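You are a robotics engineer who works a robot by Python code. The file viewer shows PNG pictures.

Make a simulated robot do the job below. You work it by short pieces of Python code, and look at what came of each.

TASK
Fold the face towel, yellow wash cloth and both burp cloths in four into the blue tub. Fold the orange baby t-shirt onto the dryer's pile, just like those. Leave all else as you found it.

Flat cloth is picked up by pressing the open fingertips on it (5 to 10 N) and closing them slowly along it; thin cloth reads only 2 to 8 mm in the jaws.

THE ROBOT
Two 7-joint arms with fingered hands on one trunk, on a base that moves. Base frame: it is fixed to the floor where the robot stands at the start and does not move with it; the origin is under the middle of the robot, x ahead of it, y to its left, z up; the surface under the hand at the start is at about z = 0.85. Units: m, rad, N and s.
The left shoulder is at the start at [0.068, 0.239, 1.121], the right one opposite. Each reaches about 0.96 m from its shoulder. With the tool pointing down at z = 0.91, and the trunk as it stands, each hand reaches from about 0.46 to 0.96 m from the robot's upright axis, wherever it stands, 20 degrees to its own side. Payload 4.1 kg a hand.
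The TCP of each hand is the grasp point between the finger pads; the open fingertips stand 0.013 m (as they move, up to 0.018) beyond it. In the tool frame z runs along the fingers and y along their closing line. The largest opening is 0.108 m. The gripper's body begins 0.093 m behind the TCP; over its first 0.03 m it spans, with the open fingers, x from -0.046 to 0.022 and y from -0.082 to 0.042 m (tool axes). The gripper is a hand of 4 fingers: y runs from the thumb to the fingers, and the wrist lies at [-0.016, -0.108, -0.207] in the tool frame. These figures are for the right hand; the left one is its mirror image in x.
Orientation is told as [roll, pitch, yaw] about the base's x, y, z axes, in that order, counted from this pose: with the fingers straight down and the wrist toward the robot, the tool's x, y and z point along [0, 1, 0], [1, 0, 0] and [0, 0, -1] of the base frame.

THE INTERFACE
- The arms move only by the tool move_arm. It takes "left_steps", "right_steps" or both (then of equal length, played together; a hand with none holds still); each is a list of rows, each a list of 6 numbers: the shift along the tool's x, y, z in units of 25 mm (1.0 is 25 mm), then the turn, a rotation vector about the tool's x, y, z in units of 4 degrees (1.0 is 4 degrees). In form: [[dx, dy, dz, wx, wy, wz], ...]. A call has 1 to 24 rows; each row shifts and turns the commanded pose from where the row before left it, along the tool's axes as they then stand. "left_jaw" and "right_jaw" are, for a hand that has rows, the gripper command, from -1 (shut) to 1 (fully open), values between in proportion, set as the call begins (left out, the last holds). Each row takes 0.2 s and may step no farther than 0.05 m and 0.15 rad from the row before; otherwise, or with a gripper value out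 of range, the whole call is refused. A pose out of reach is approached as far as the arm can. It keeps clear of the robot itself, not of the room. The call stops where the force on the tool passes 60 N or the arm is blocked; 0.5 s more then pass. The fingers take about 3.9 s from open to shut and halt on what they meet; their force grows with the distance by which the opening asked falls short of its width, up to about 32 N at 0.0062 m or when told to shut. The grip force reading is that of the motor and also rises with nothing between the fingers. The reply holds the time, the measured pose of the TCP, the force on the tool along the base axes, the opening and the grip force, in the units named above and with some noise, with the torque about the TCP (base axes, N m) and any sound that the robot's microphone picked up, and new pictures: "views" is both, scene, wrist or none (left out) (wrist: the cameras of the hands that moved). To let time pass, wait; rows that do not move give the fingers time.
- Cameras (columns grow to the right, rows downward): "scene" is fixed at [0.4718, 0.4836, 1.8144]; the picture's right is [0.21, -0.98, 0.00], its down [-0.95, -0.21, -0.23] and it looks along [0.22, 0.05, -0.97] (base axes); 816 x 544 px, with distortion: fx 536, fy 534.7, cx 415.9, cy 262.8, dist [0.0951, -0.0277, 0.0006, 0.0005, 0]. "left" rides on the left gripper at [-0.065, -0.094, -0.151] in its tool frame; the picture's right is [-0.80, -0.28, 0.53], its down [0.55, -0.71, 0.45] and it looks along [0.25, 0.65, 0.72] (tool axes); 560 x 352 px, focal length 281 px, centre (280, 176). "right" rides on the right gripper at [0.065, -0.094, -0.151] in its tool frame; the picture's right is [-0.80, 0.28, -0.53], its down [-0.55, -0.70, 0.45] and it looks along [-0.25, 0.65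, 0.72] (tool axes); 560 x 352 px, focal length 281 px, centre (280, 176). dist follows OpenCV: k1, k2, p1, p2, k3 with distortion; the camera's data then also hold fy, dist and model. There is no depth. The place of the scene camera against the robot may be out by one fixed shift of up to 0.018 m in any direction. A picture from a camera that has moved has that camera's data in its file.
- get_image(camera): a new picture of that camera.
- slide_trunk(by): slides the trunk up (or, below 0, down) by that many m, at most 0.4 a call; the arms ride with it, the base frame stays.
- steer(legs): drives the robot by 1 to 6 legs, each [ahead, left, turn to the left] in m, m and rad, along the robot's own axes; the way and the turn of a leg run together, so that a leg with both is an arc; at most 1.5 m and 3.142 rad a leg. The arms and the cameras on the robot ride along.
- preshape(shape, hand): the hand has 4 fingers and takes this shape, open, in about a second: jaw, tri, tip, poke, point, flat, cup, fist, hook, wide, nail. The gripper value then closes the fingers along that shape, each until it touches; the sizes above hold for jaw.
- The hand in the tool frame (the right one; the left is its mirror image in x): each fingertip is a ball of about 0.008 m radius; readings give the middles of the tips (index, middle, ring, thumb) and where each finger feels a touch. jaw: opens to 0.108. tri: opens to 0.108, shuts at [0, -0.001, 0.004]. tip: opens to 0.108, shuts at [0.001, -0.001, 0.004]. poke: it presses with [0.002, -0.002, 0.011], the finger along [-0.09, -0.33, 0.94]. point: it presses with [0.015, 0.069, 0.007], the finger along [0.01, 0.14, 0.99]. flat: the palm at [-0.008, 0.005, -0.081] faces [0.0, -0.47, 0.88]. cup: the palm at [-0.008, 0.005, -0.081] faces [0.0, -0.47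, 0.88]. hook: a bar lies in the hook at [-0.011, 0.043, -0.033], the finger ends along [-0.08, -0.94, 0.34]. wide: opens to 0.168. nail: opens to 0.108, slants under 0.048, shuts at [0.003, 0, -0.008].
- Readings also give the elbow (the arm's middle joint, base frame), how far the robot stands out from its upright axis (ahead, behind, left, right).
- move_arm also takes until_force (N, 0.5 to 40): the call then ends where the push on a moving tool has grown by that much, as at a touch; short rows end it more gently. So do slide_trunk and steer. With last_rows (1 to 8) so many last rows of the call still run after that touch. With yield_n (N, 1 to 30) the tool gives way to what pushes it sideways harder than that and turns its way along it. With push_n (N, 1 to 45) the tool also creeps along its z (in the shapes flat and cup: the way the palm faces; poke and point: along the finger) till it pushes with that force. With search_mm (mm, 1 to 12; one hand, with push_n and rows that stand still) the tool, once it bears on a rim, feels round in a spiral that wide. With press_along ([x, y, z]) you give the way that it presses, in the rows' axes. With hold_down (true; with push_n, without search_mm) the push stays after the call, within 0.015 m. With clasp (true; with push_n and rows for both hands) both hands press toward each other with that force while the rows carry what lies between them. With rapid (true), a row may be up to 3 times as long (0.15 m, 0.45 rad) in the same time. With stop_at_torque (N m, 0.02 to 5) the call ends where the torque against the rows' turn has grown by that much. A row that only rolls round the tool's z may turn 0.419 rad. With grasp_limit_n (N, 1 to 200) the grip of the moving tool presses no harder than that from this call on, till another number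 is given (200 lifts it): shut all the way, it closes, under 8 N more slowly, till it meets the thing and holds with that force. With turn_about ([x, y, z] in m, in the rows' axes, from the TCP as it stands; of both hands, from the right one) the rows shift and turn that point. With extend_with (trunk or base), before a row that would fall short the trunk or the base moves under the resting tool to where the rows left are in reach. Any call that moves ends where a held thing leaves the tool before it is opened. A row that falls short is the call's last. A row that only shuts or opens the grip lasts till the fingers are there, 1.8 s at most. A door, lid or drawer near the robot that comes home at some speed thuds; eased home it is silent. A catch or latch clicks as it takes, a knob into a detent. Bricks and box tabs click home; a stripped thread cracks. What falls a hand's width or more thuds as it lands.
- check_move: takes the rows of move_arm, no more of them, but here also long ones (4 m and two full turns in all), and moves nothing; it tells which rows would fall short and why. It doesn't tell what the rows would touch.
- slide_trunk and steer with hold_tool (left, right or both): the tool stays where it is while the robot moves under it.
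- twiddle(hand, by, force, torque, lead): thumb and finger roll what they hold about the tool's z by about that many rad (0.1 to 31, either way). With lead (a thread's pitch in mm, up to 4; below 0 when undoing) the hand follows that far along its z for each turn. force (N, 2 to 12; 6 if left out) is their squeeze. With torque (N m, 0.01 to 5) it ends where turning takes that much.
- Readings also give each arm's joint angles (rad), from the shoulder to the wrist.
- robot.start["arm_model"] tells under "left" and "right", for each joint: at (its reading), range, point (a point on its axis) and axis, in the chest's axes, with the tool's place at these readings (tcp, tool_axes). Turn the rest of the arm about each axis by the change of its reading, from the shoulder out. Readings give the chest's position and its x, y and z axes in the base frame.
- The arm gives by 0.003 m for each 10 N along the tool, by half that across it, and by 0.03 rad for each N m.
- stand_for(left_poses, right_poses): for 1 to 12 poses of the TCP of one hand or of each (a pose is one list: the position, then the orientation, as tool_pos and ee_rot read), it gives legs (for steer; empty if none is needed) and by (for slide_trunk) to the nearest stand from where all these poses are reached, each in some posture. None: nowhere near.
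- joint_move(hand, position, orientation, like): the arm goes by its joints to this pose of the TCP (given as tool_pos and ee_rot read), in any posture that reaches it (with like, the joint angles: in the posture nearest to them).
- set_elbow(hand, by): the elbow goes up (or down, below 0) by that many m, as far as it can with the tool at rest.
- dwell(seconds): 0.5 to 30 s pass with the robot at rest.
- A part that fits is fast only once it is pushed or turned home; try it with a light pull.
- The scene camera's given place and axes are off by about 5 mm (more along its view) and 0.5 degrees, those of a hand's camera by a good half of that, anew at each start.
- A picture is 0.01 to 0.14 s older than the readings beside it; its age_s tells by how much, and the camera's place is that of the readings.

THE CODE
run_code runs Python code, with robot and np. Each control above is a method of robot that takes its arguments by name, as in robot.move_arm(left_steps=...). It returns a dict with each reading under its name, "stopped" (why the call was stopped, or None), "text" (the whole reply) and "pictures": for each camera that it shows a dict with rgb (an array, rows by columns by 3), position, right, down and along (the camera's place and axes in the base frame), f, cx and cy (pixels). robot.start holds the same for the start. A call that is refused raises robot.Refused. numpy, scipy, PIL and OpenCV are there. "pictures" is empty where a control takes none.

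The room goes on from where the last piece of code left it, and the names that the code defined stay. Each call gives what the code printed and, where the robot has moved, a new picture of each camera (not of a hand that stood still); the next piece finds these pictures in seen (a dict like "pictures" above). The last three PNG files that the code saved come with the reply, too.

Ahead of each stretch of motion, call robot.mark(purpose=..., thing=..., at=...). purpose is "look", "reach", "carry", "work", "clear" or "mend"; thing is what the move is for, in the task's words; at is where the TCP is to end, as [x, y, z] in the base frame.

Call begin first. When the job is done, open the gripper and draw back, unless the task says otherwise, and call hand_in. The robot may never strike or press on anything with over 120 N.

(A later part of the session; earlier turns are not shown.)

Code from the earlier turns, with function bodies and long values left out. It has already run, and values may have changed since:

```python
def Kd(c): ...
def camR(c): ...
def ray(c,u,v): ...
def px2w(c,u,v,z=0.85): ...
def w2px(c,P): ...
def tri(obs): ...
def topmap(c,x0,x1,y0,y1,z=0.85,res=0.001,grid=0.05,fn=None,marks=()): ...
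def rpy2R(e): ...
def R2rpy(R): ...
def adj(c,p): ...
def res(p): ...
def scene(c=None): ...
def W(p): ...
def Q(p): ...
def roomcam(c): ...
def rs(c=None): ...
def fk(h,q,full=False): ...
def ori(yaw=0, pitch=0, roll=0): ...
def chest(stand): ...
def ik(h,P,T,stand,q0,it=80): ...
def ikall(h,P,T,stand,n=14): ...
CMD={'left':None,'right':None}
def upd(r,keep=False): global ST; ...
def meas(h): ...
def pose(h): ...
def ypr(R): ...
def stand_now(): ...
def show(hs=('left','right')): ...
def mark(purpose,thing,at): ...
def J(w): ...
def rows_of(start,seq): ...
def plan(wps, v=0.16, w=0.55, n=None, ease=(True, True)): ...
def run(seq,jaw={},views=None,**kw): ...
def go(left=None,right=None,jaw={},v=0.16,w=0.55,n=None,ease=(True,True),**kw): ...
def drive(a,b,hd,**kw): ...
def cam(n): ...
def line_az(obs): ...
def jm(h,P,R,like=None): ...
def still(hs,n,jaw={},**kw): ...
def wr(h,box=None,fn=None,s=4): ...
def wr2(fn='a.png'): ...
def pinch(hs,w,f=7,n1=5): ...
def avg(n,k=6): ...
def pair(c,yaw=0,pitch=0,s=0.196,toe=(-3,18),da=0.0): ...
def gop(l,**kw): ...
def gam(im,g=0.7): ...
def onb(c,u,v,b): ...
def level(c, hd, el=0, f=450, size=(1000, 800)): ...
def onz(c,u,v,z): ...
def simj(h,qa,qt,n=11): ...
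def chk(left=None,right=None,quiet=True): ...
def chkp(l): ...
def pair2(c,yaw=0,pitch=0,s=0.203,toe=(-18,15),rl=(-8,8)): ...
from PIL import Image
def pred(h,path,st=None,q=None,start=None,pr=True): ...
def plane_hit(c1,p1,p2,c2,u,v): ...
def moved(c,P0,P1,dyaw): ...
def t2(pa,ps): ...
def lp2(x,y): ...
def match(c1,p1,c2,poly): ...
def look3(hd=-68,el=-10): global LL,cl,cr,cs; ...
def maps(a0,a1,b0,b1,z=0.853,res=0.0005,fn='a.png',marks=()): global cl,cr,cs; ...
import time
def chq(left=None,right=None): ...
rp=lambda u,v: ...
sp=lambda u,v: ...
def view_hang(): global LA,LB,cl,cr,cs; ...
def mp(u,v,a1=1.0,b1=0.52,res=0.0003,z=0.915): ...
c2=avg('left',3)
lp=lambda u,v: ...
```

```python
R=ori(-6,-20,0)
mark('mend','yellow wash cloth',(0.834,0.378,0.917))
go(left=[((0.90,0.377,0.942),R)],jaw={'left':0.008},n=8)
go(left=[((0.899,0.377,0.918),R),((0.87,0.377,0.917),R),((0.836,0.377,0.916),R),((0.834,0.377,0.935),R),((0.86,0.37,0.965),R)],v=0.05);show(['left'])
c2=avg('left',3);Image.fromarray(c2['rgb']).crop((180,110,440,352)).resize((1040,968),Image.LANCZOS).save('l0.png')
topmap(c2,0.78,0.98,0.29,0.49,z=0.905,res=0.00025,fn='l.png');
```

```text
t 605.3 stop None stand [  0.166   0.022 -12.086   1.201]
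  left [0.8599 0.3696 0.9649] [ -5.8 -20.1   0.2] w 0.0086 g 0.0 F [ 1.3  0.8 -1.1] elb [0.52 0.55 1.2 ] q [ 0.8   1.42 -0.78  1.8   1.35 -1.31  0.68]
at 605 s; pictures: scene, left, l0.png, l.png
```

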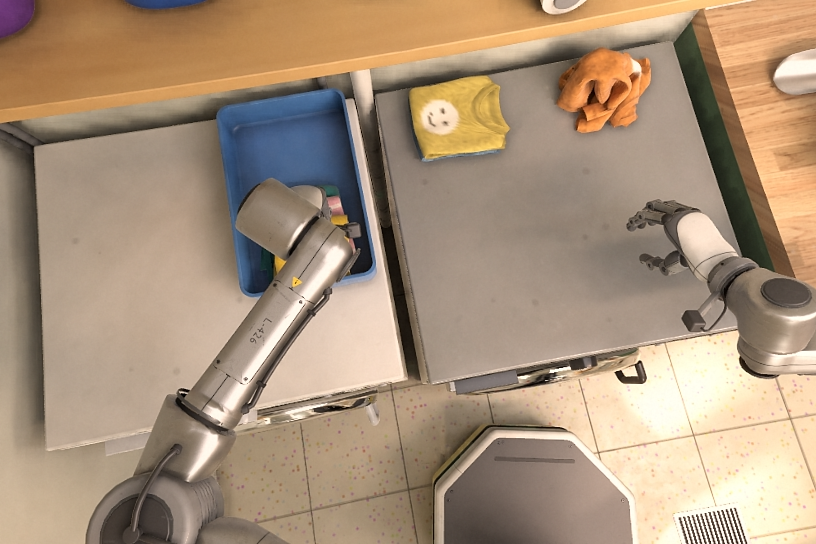

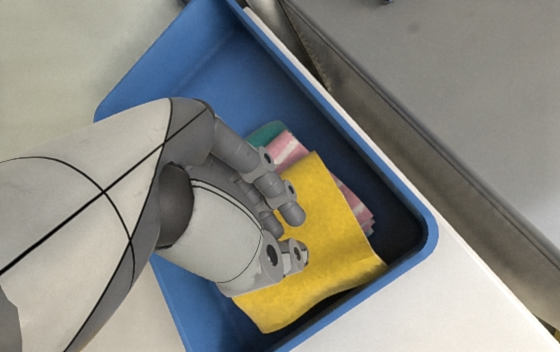

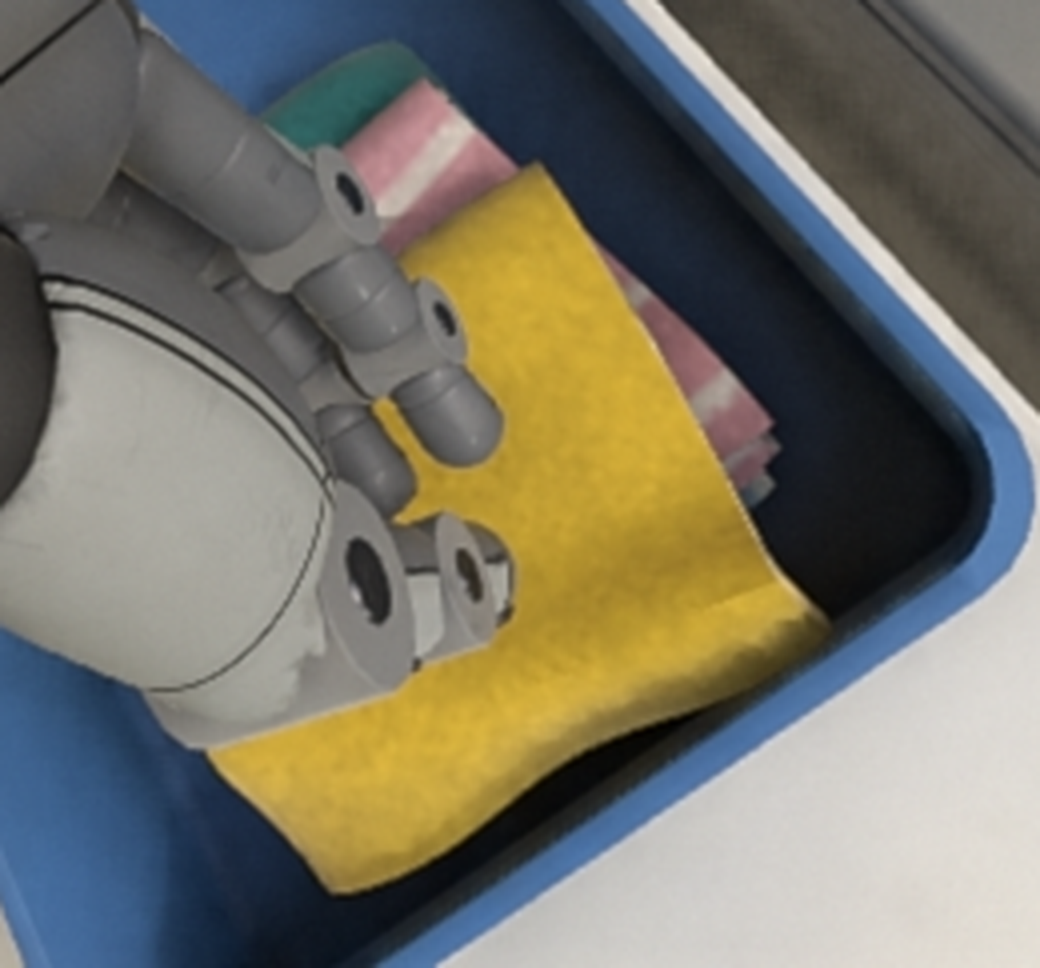

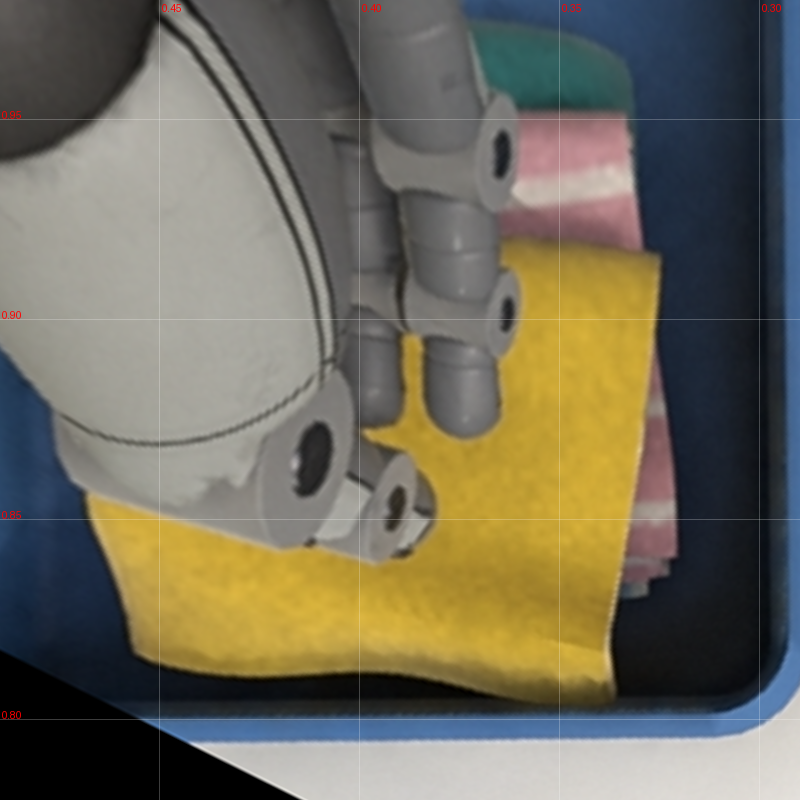

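```python
Ll=[((0.85,0.30,1.0),ori(-6,-5,0)),((0.82,0.19,1.0),ori(-8,8,0))]
if chk(left=Ll):
    mark('clear','yellow wash cloth',Ll[-1][0])
    go(left=Ll,v=0.14,jaw={'left':0.04});show(['left'])
    cs=avg('scene',6);cl=avg('left',3)
    topmap(cs,0.76,1.0,0.28,0.52,z=0.905,res=0.0003,fn='s.png')
    Image.fromarray(cl['rgb']).crop((80,232,290,352)).resize((1260,720),Image.LANCZOS).save('l.png')
```

```text
t 607.3 stop None stand [  0.166   0.022 -12.086   1.201]
  left [0.8196 0.1895 1.0004] [-7.8  8.3 -0.1] w 0.0374 g 0.1 F [1.1 1.6 0. ] elb [0.53 0.53 1.14] q [ 0.71  1.28 -0.78  2.33  0.62 -1.35  1.29]
at 607 s; pictures: scene, left, s.png, l.png
```

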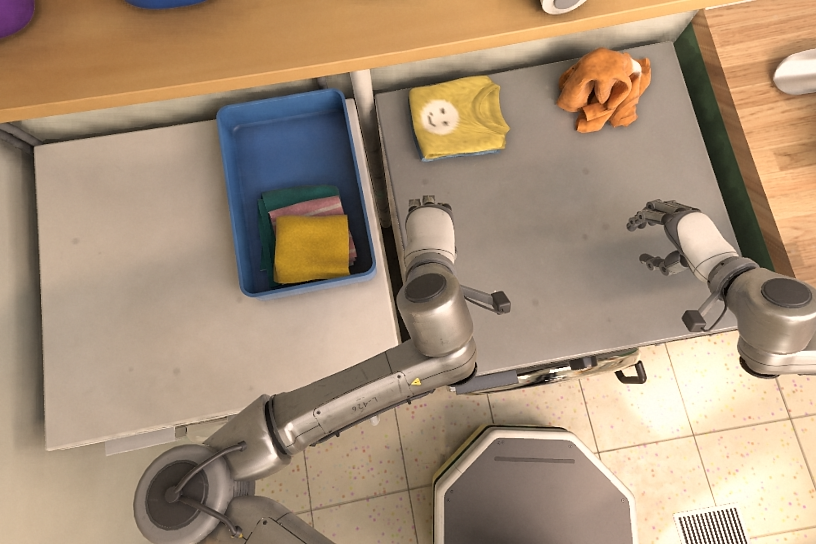

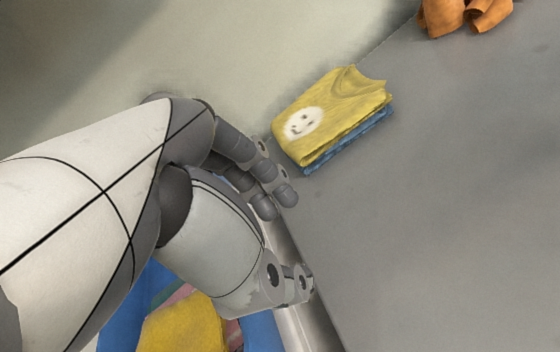

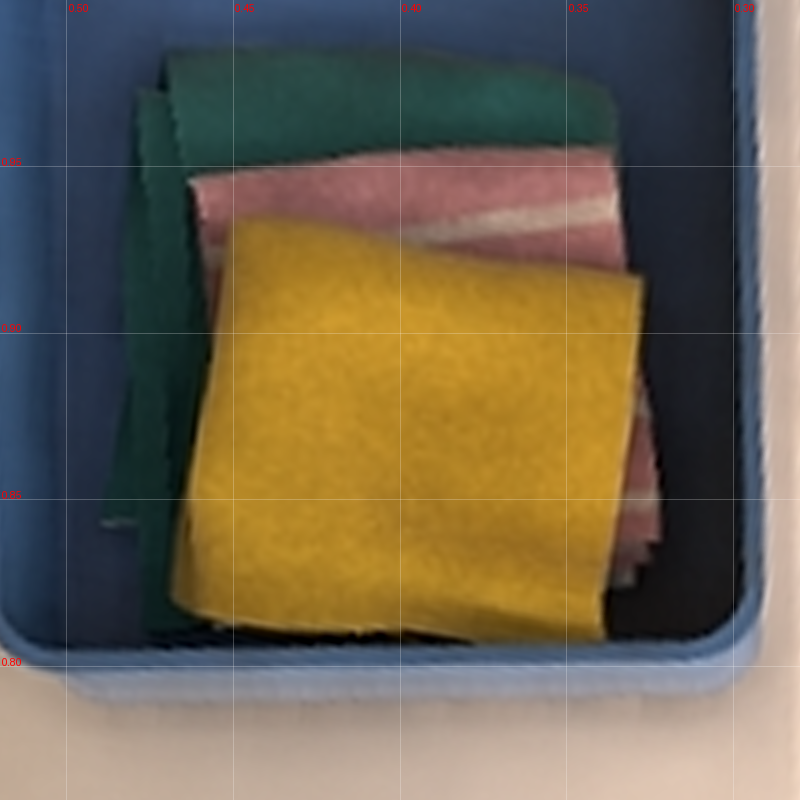

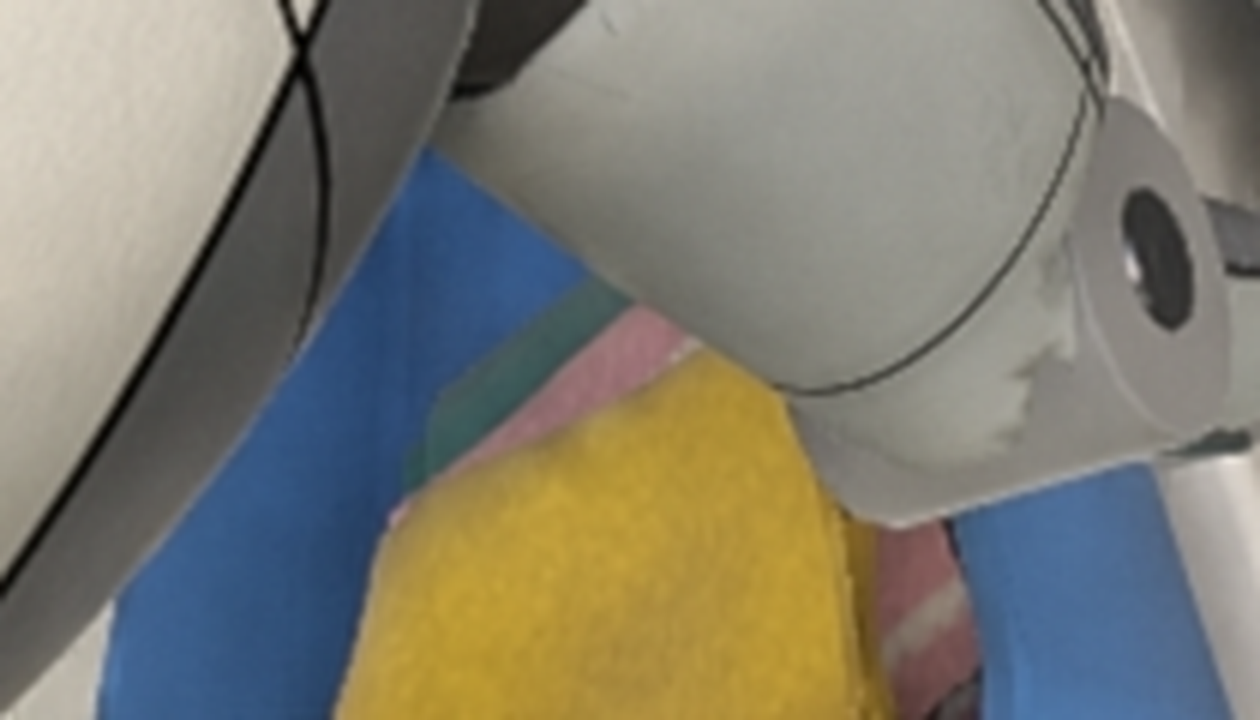

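```python
cs=avg('scene',12);cr=avg('right',6);cl=avg('left',6)
topmap(cs,0.96,1.2,-0.34,-0.08,z=0.88,res=0.00025,fn='s.png')
topmap(cs,0.97,1.19,-0.04,0.22,z=0.885,res=0.00025,fn='p.png')
Image.fromarray(cr['rgb']).crop((70,0,390,200)).resize((1280,800),Image.LANCZOS).save('r.png')
```

```text
at 607 s; pictures: s.png, p.png, r.png
```

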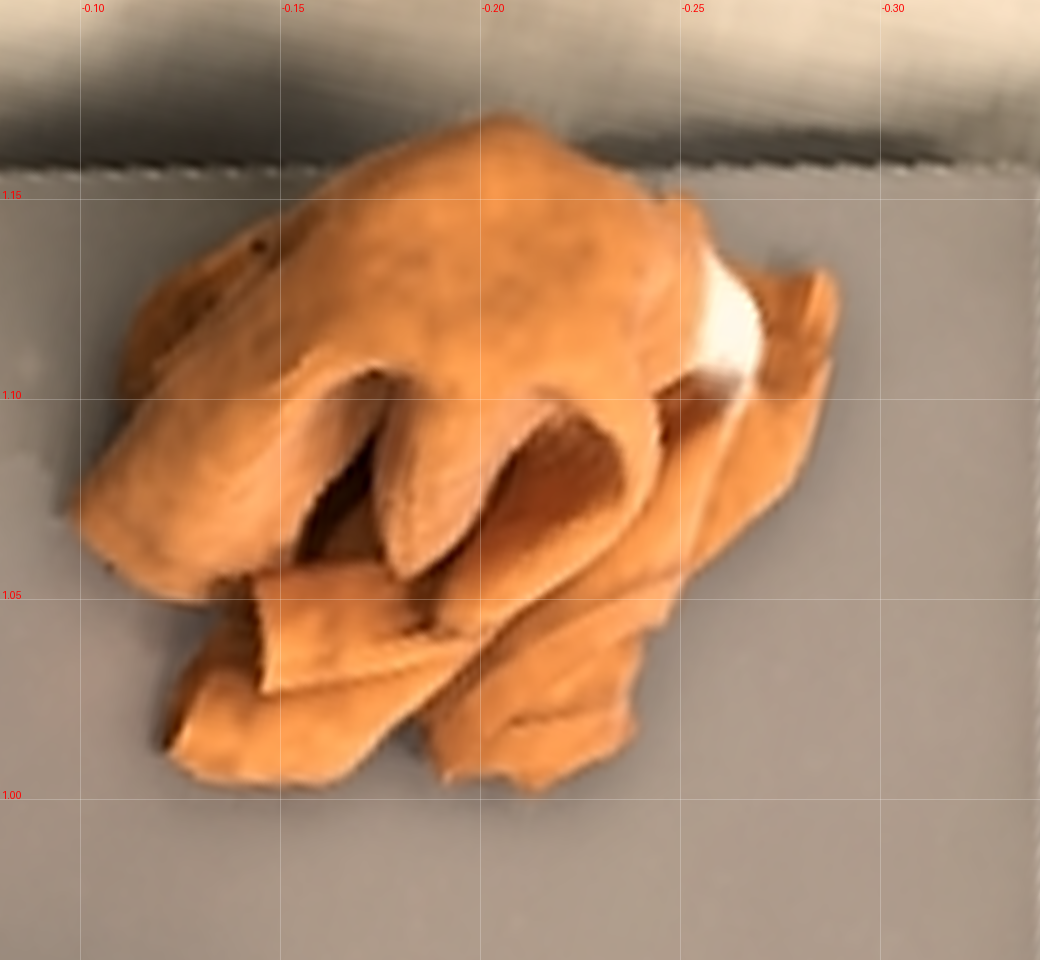

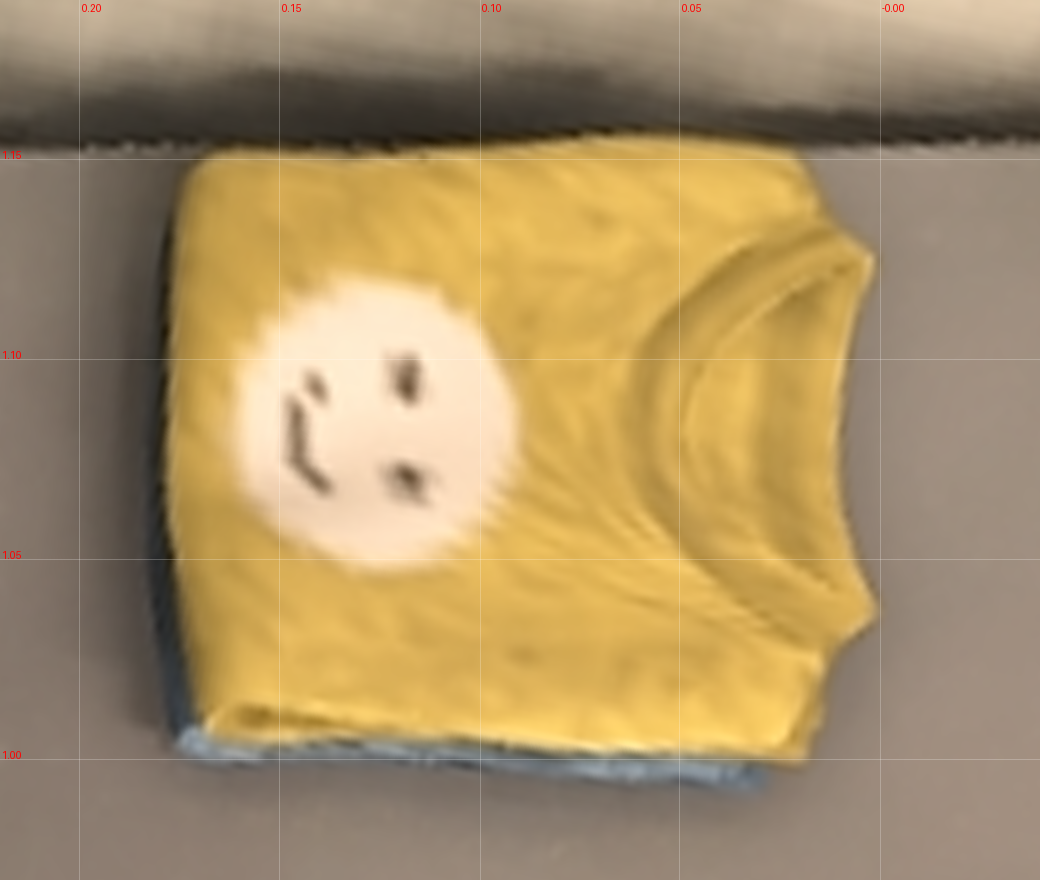

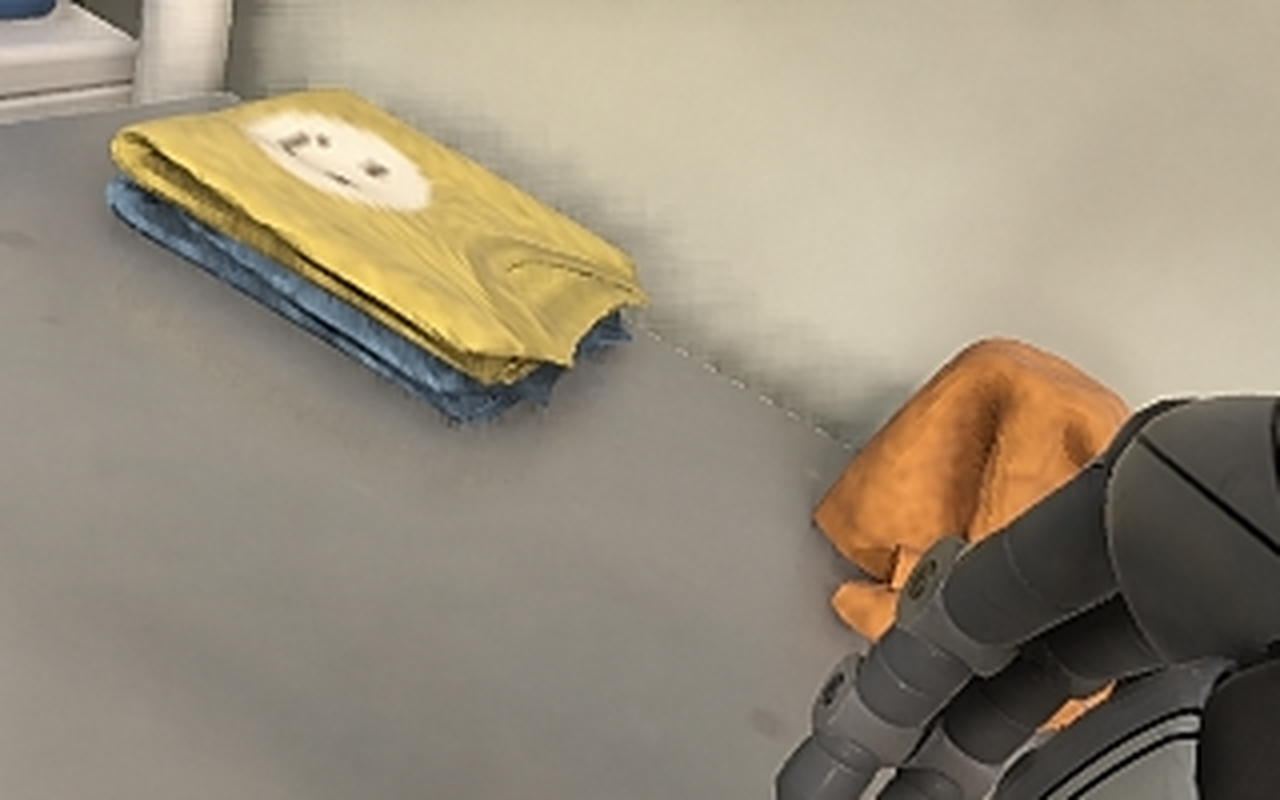

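```python
Ll=[((0.90,0.10,0.99),ori(-20,14,0)),((0.945,-0.03,0.965),ori(-32,18,-5))]
Rr=[((0.86,-0.22,0.965),ori(0,18,5)),((0.955,-0.285,0.96),ori(-2,18,3))]
pred('left',Ll);pred('right',Rr)
if chk(left=Ll,right=Rr):
    mark('reach','orange baby t-shirt',Rr[-1][0])
    go(left=Ll,right=Rr,v=0.15);show()
    cs=avg('scene',3);cr=avg('right',5);cl=avg('left',5)
    T=np.array([1.07,-0.19,0.88])
    def aim(c,T,f=1000,size=(1000,900)):
        d=np.array(T)-c['position'];return level(c,np.degrees(np.arctan2(d[1],d[0])),np.degrees(np.arcsin(d[2]/np.linalg.norm(d))),f=f,size=size)
    LA=aim(cl,T,1300);LB=aim(cr,T,1200)
    Image.fromarray(LA['rgb']).save('l.png');Image.fromarray(LB['rgb']).save('r.png')
```

```text
left [ 0.85  1.03 -0.89  2.04  0.54 -1.16  1.08] 0.0 elb [0.6  0.46 1.1 ] wr [0.76 0.17 1.16]
left [ 0.95  0.77 -0.96  1.73  0.58 -0.89  0.91] 0.0 elb [0.64 0.37 1.07] wr [0.82 0.09 1.13]
right [ 1.28  0.93 -1.52  1.9   0.36 -0.89  1.6 ] 0.0 elb [ 0.47 -0.51  1.18] wr [ 0.69 -0.25  1.13]
right [ 1.33  0.84 -1.56  1.51  0.51 -0.67  1.45] 0.0001 elb [ 0.5  -0.48  1.19] wr [ 0.79 -0.31  1.12]
t 609.8 stop None stand [  0.166   0.022 -12.086   1.202]
  left [ 0.9441 -0.031   0.9635] [-32.3  17.7  -4.7] w 0.0374 g 0.1 F [0.  2.2 0.6] elb [0.63 0.37 1.08] q [ 0.94  0.78 -0.96  1.74  0.58 -0.89  0.9 ]
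  right [ 0.9549 -0.2859  0.9611] [-2.  18.3  2.7] w 0.0402 g 0.0 F [-1.3  1.8 -0.6] elb [ 0.5  -0.48  1.19] q [ 1.33  0.83 -1.54  1.52  0.49 -0.69  1.46]
at 610 s; pictures: scene, right, left, l.png, r.png
```

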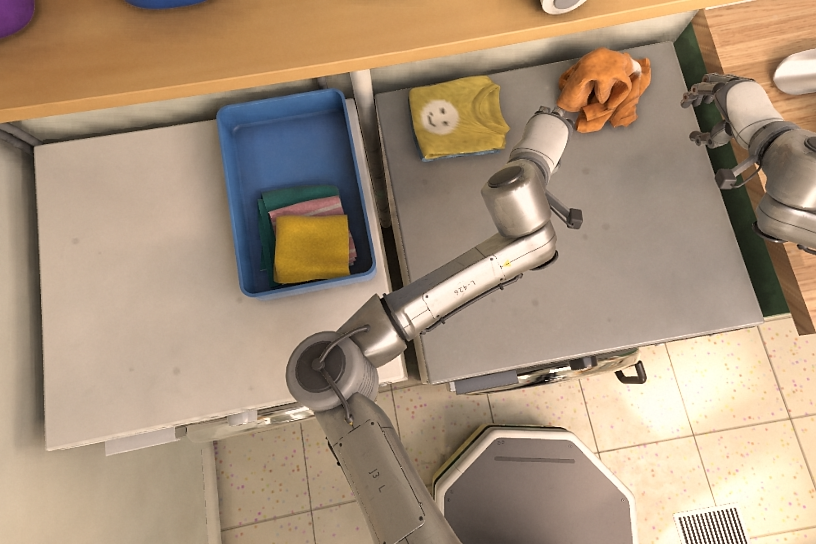

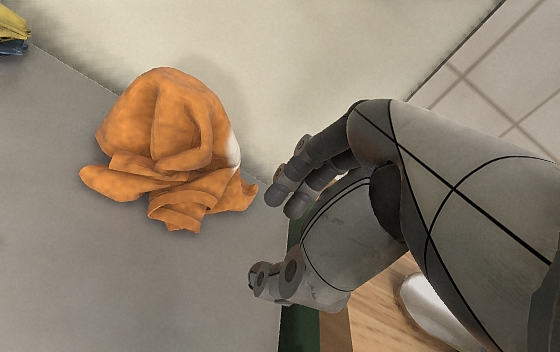

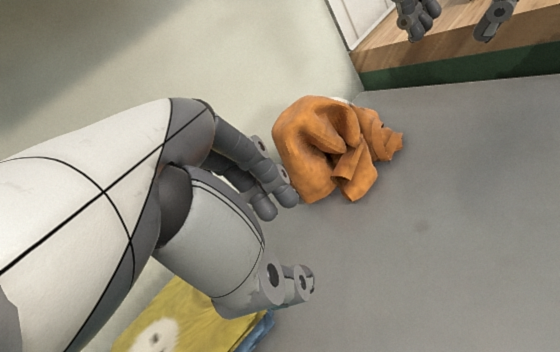

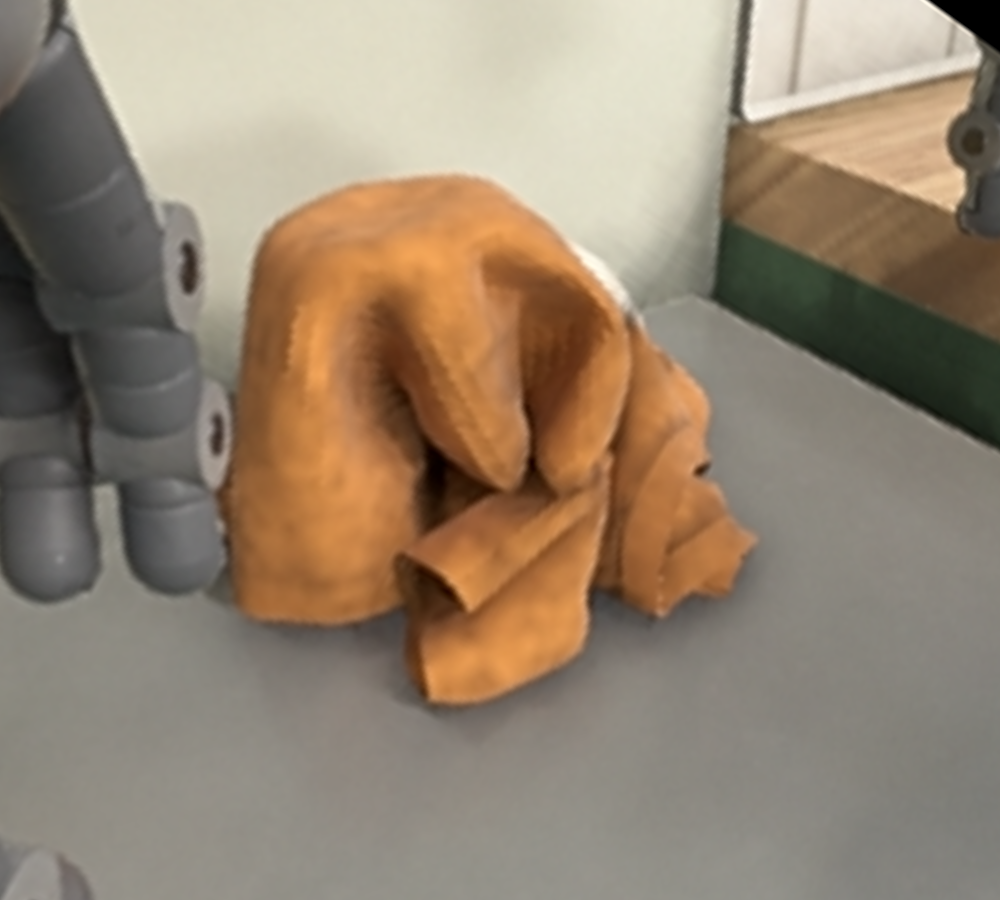

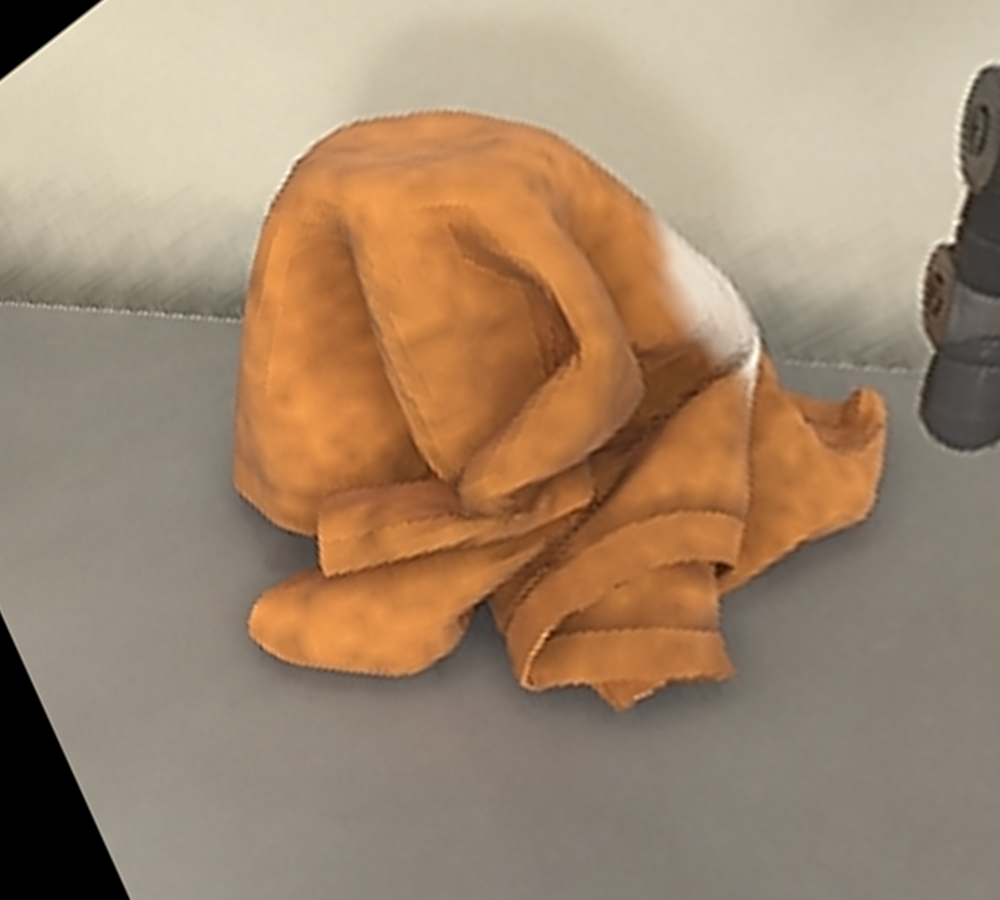

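```python
cs=avg('scene',4)
ms=lambda u,v:tuple(w2px(cs,np.array([1.2-v*0.00025,-0.08-u*0.00025,0.88])).ravel())
F={'N1':[(LB,526,688),(LA,660,615),(cs,*ms(445,782))],'N2':[(LB,622,708),(cs,*ms(535,793))],'collar fold':[(LB,733,675),(LA,756,540),(cs,*ms(636,735))],
'S1 cuff top':[(LB,250,620),(LA,428,700),(cs,*ms(167,745))],'S1 cuff c':[(LB,326,576),(LA,468,612),(cs,*ms(265,692))],'S1 cuff d':[(LB,320,500),(LA,398,558),(cs,*ms(255,578))],
'S1 sh':[(LB,420,673),(LA,585,650),(cs,*ms(345,780))],'S2 curl':[(LB,868,392),(cs,*ms(822,272))],'S2 edge':[(LB,872,512),(cs,*ms(795,480))],'S2 root':[(LB,722,592),(cs,*ms(665,620))],
'top':[(LB,450,150),(cs,*ms(500,230))],'armpit':[(LB,450,483),(LA,505,490),(cs,*ms(403,578))]}
for k,o in F.items():
    P,e=tri(o);print(k,np.round(P,3),np.round(e,4))
Image.fromarray(aim(cr,(1.09,-0.26,0.87),2600,(1000,900))['rgb']).save('r.png')
Image.fromarray(aim(cr,(1.03,-0.16,0.87),2600,(1000,900))['rgb']).save('r2.png')
```

```text
N1 [ 1.015 -0.205  0.849] [0.0013 0.0028 0.0024]
N2 [ 1.014 -0.228  0.85 ] [0.0013 0.0013]
collar fold [ 1.028 -0.256  0.847] [0.0014 0.0029 0.0024]
S1 cuff top [ 1.024 -0.132  0.851] [0.0025 0.0044 0.0024]
S1 cuff c [ 1.032 -0.152  0.864] [0.0013 0.0024 0.0022]
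S1 cuff d [ 1.057 -0.145  0.87 ] [0.0024 0.0022 0.0039]
S1 sh [ 1.015 -0.178  0.85 ] [0.0015 0.003  0.0025]
S2 curl [ 1.145 -0.299  0.857] [0.0005 0.0005]
S2 edge [ 1.096 -0.296  0.848] [0.0006 0.0006]
S2 root [ 1.052 -0.254  0.857] [0.0045 0.0045]
top [ 1.104 -0.172  0.948] [0.001 0.001]
armpit [ 1.054 -0.18   0.88 ] [0.001  0.0016 0.0013]
at 610 s; pictures: r.png, r2.png
```

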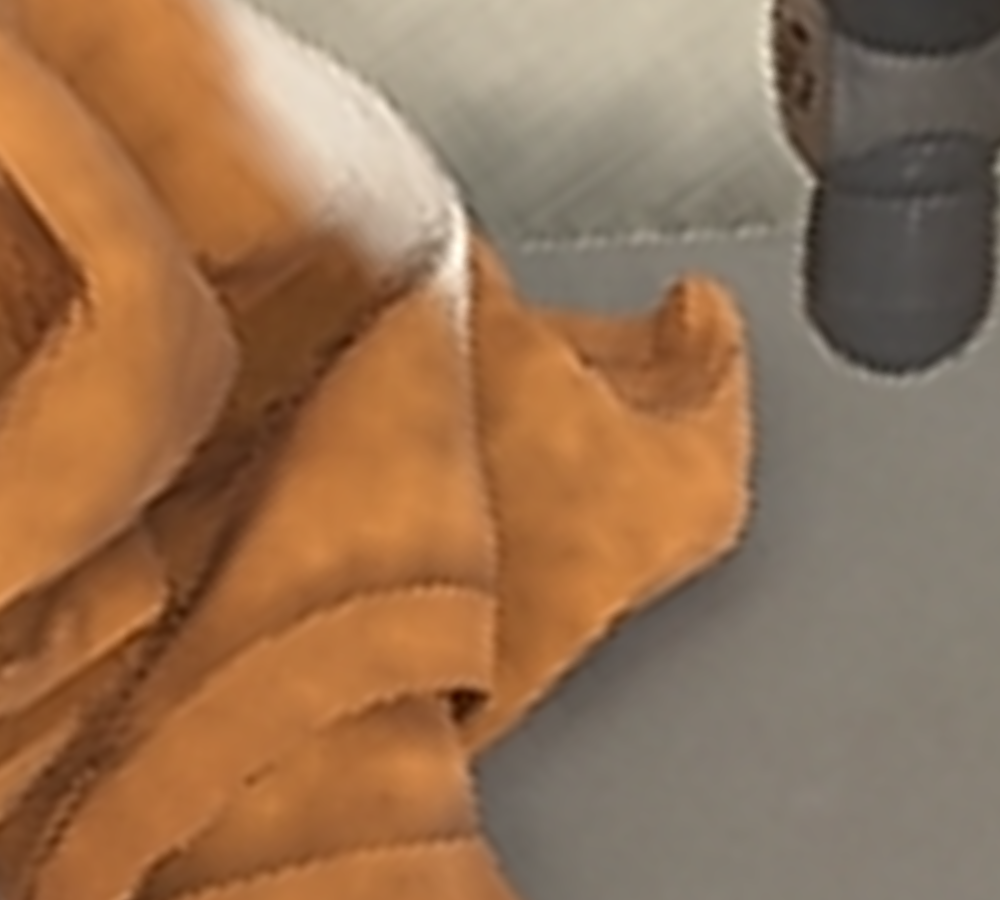

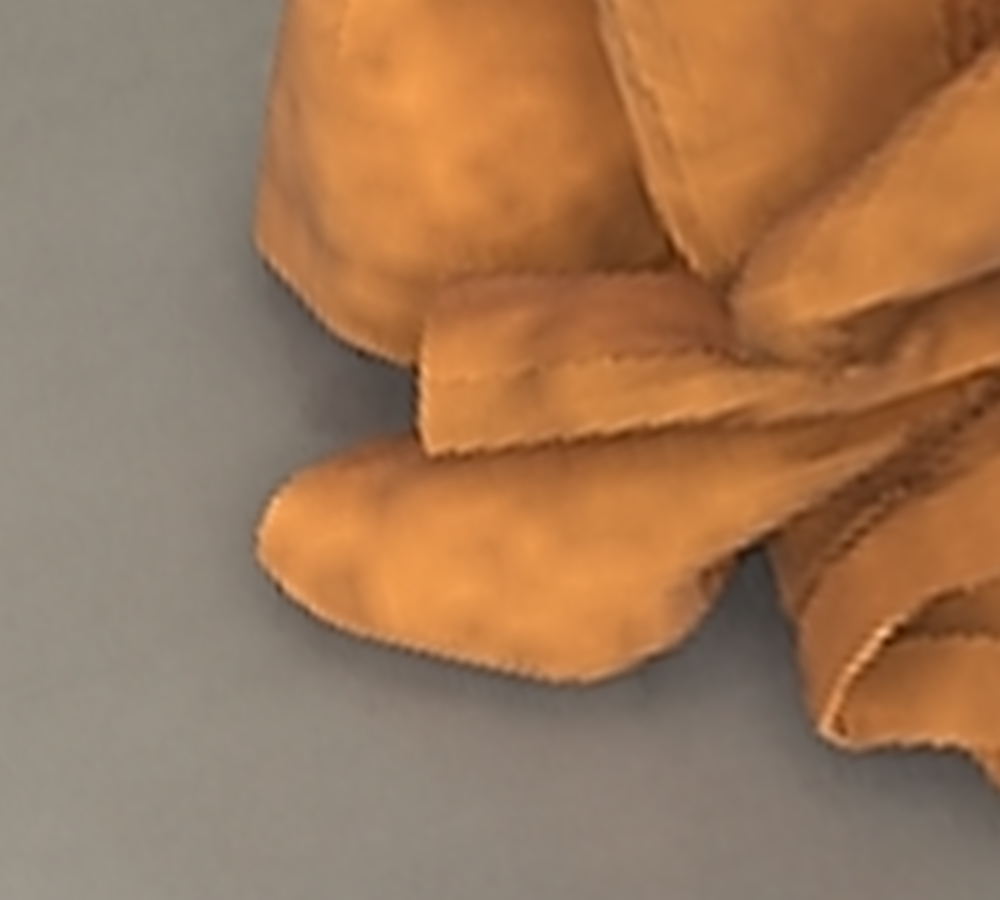

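```python
def ct(left=None,right=None):
    a={h+'_steps':rows_of(pose(h),[(np.array(P,float),pose(h)[1] if R is None else R) for P,R in l]) for h,l in (('left',left),('right',right)) if l is not None}
    return robot.check_move(**a)['text']
for p in (5,15,25):
    print(p,ct(right=[((1.098,-0.283,0.865),ori(20,p,8))]))
print(ct(left=[((1.022,-0.139,0.865),ori(-15,6,-5))]))
print(ct(left=[((1.078,0.17,0.93),ori(-90,20,0))]))
print(ct(left=[((1.078,0.17,0.93),ori(-90,20,-20))]))
for z in (0.0,0.2,0.3,0.4): print(z,px2w(cs,525,427,z),px2w(cs,640,380,z))
```

```text
5 right hand would fall short: row 1 (row 1: the arm is stretched; short by 0.065 m and 0.175 rad; no clear posture reaches the last pose from here; it does with the base 0.2 m ahead and 0.0 to the left; with extend_with the robot looks for a place from which the rows are in reach)
right fingertips at the last pose, as now bent (base frame): [[1.135, 0.189, 0.864], [1.148, 0.177, 0.862], [1.161, 0.164, 0.862], [1.102, 0.144, 0.859]]
15 right hand would fall short: row 1 (row 1: the arm is stretched; short by 0.054 m and 0.14 rad; no clear posture reaches the last pose from here; it does with the base 0.1 m ahead and 0.0 to the left and the trunk moved by -0.15; with extend_with the robot looks for a place from which the rows are in reach)
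right fingertips at the last pose, as now bent (base frame): [[1.134, 0.189, 0.869], [1.148, 0.177, 0.867], [1.161, 0.164, 0.868], [1.103, 0.145, 0.854]]
25 right hand would fall short: row 1 (row 1: joint 3 at its end (1 is at the shoulder); short by 0.044 m and 0.122 rad; no clear posture reaches the last pose from here; it does with the base 0.1 m ahead and 0.0 to the left and the trunk moved by -0.15; with extend_with the robot looks for a place from which the rows are in reach)
right fingertips at the last pose, as now bent (base frame): [[1.134, 0.188, 0.874], [1.147, 0.177, 0.872], [1.161, 0.163, 0.873], [1.105, 0.147, 0.85]]
every row is in reach
left fingertips at the last pose, as now bent (base frame): [[1.026, 0.263, 0.864], [1.023, 0.281, 0.863], [1.02, 0.3, 0.865], [0.969, 0.266, 0.859]]
left hand would fall short: row 1 (row 1: the arm is stretched; short by 0.062 m and 0.244 rad; no clear posture reaches the last pose from here; it does with the base 0.2 m ahead and 0.0 to the left; with extend_with the robot looks for a place from which the rows are in reach)
left fingertips at the last pose, as now bent (base frame): [[0.931, 0.546, 0.934], [0.947, 0.553, 0.935], [0.964, 0.562, 0.939], [0.92, 0.599, 0.917]]
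left hand would fall short: row 1 (row 1: the arm is stretched; short by 0.098 m and 0.454 rad; no clear posture reaches the last pose from here; it does with the base 0.3 m ahead and 0.0 to the left; with extend_with the robot looks for a place from which the rows are in reach)
left fingertips at the last pose, as now bent (base frame): [[0.929, 0.546, 0.937], [0.946, 0.551, 0.932], [0.964, 0.558, 0.93], [0.919, 0.598, 0.916]]
0.0 [ 0.4155 -0.0655  0.    ] [ 0.4957 -0.4652  0.    ]
0.2 [ 0.4359 -0.0294  0.2   ] [ 0.5073 -0.3852  0.2   ]
0.3 [ 0.4462 -0.0114  0.3   ] [ 0.5131 -0.3451  0.3   ]
0.4 [0.4564 0.0066 0.4   ] [ 0.519  -0.3051  0.4   ]
at 610 s; pictures: scene
```

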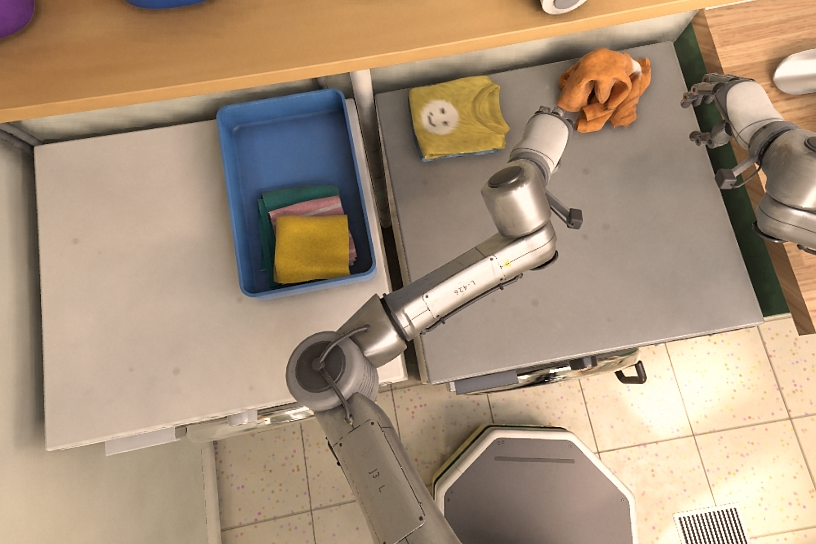

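```python
R=ori(-8,4,-4)
Ll=[((0.995,-0.11,0.925),ori(-18,10,-4)),((1.016,-0.141,0.888),R),((1.019,-0.142,0.869),R)]
if chk(left=Ll):
    mark('reach','orange baby t-shirt',Ll[-1][0])
    go(left=Ll,v=0.09,jaw={'left':0.03});show(['left'])
    cr=avg('right',2);cl=avg('left',2)
    Image.fromarray(aim(cr,(1.03,-0.16,0.87),2200,(1000,900))['rgb']).save('r.png');wr('left',fn='l.png')
```

```text
t 612.9 stop None stand [  0.166   0.022 -12.086   1.201]
  left [ 1.0194 -0.1414  0.8687] [-8.2  4.  -4.3] w 0.03 g 0.1 F [-0.1  0.5  1.3] elb [0.65 0.15 1.08] q [ 1.18  0.25 -1.06  0.9   0.56 -1.01  1.09]
at 613 s; pictures: scene, left, r.png, l.png
```

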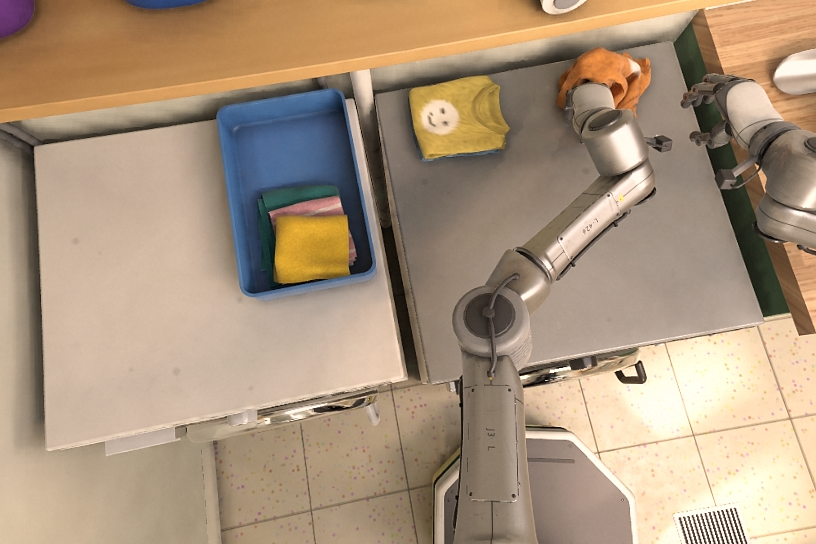

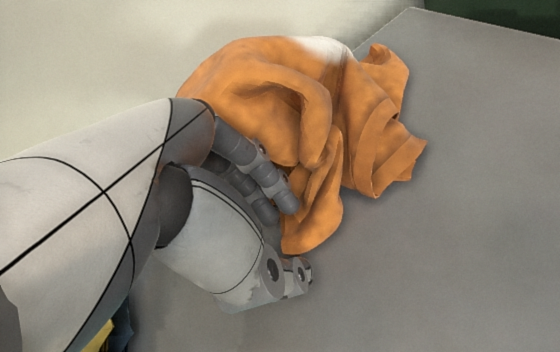

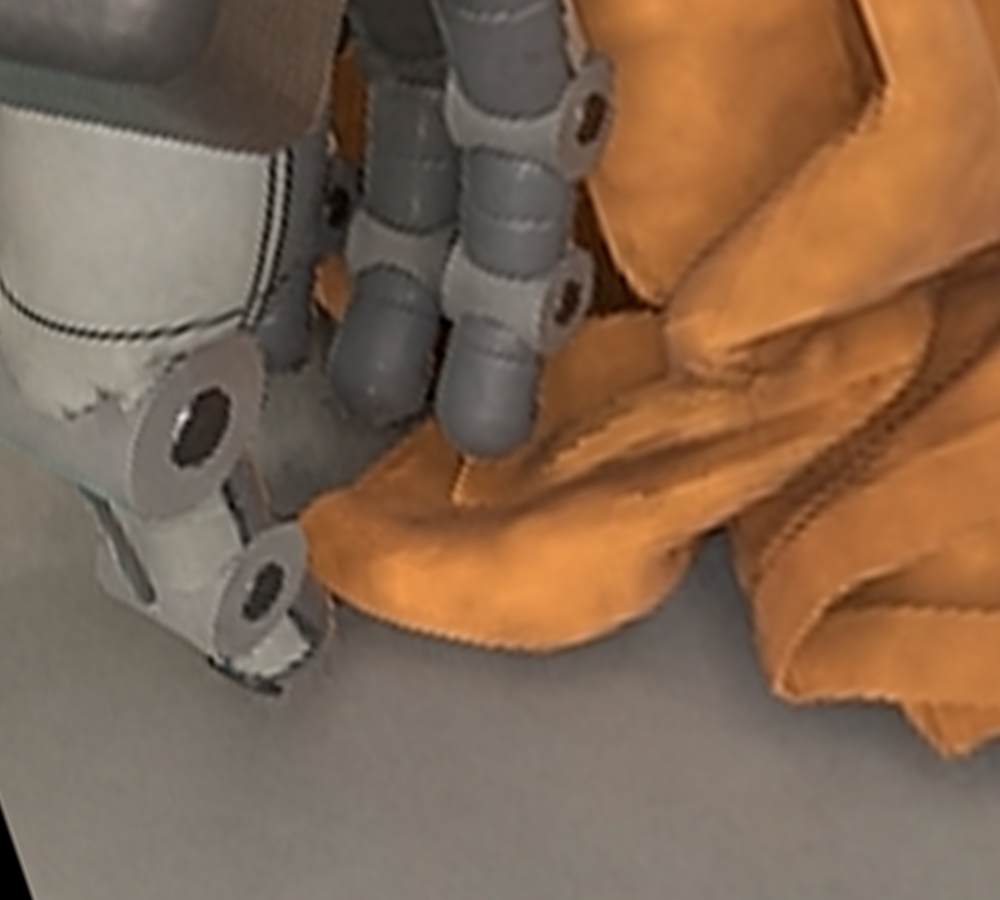

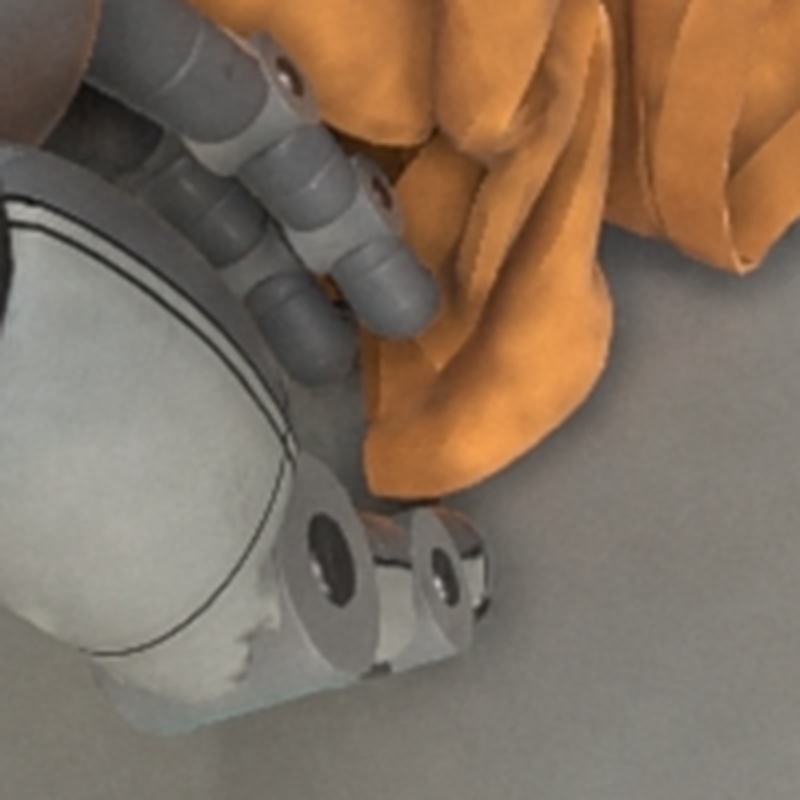

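```python
go(left=[((1.017,-0.150,0.868),R),((1.016,-0.151,0.864),R)],n=3)
mark('work','orange baby t-shirt',(0.80,0.06,0.93))
still(['left'],7,jaw={'left':0},push_n=4);show(['left'])
P,R_=meas('left');CMD['left']=(P+R_[:,2]*0.002,R_)
Ll=[((1.005,-0.143,0.89),R),((0.96,-0.10,0.905),ori(-12,6,-6))]
go(left=Ll,v=0.08);show(['left'])
cr=avg('right',2);cl=avg('left',2)
Image.fromarray(aim(cr,(1.0,-0.14,0.88),1400,(1000,900))['rgb']).save('r.png');wr('left',fn='l.png',box=(190,60,460,330),s=3)
```

```text
t 617.8 stop None stand [  0.166   0.022 -12.086   1.201]
  left [ 1.0159 -0.1513  0.8638] [-7.7  3.9 -3.7] w 0.0 g 31.6 F [0.8 0.  3.9] elb [0.65 0.13 1.08] q [ 1.19  0.22 -1.06  0.85  0.55 -1.01  1.1 ]
t 620.4 stop None stand [  0.166   0.022 -12.086   1.201]
  left [ 0.9602 -0.0996  0.9061] [-11.9   5.9  -5.8] w 0.0 g 31.6 F [1.6 0.2 0.7] elb [0.65 0.25 1.05] q [ 1.04  0.47 -0.99  1.43  0.49 -1.2   1.16]
at 622 s; pictures: scene, left, r.png, l.png
```

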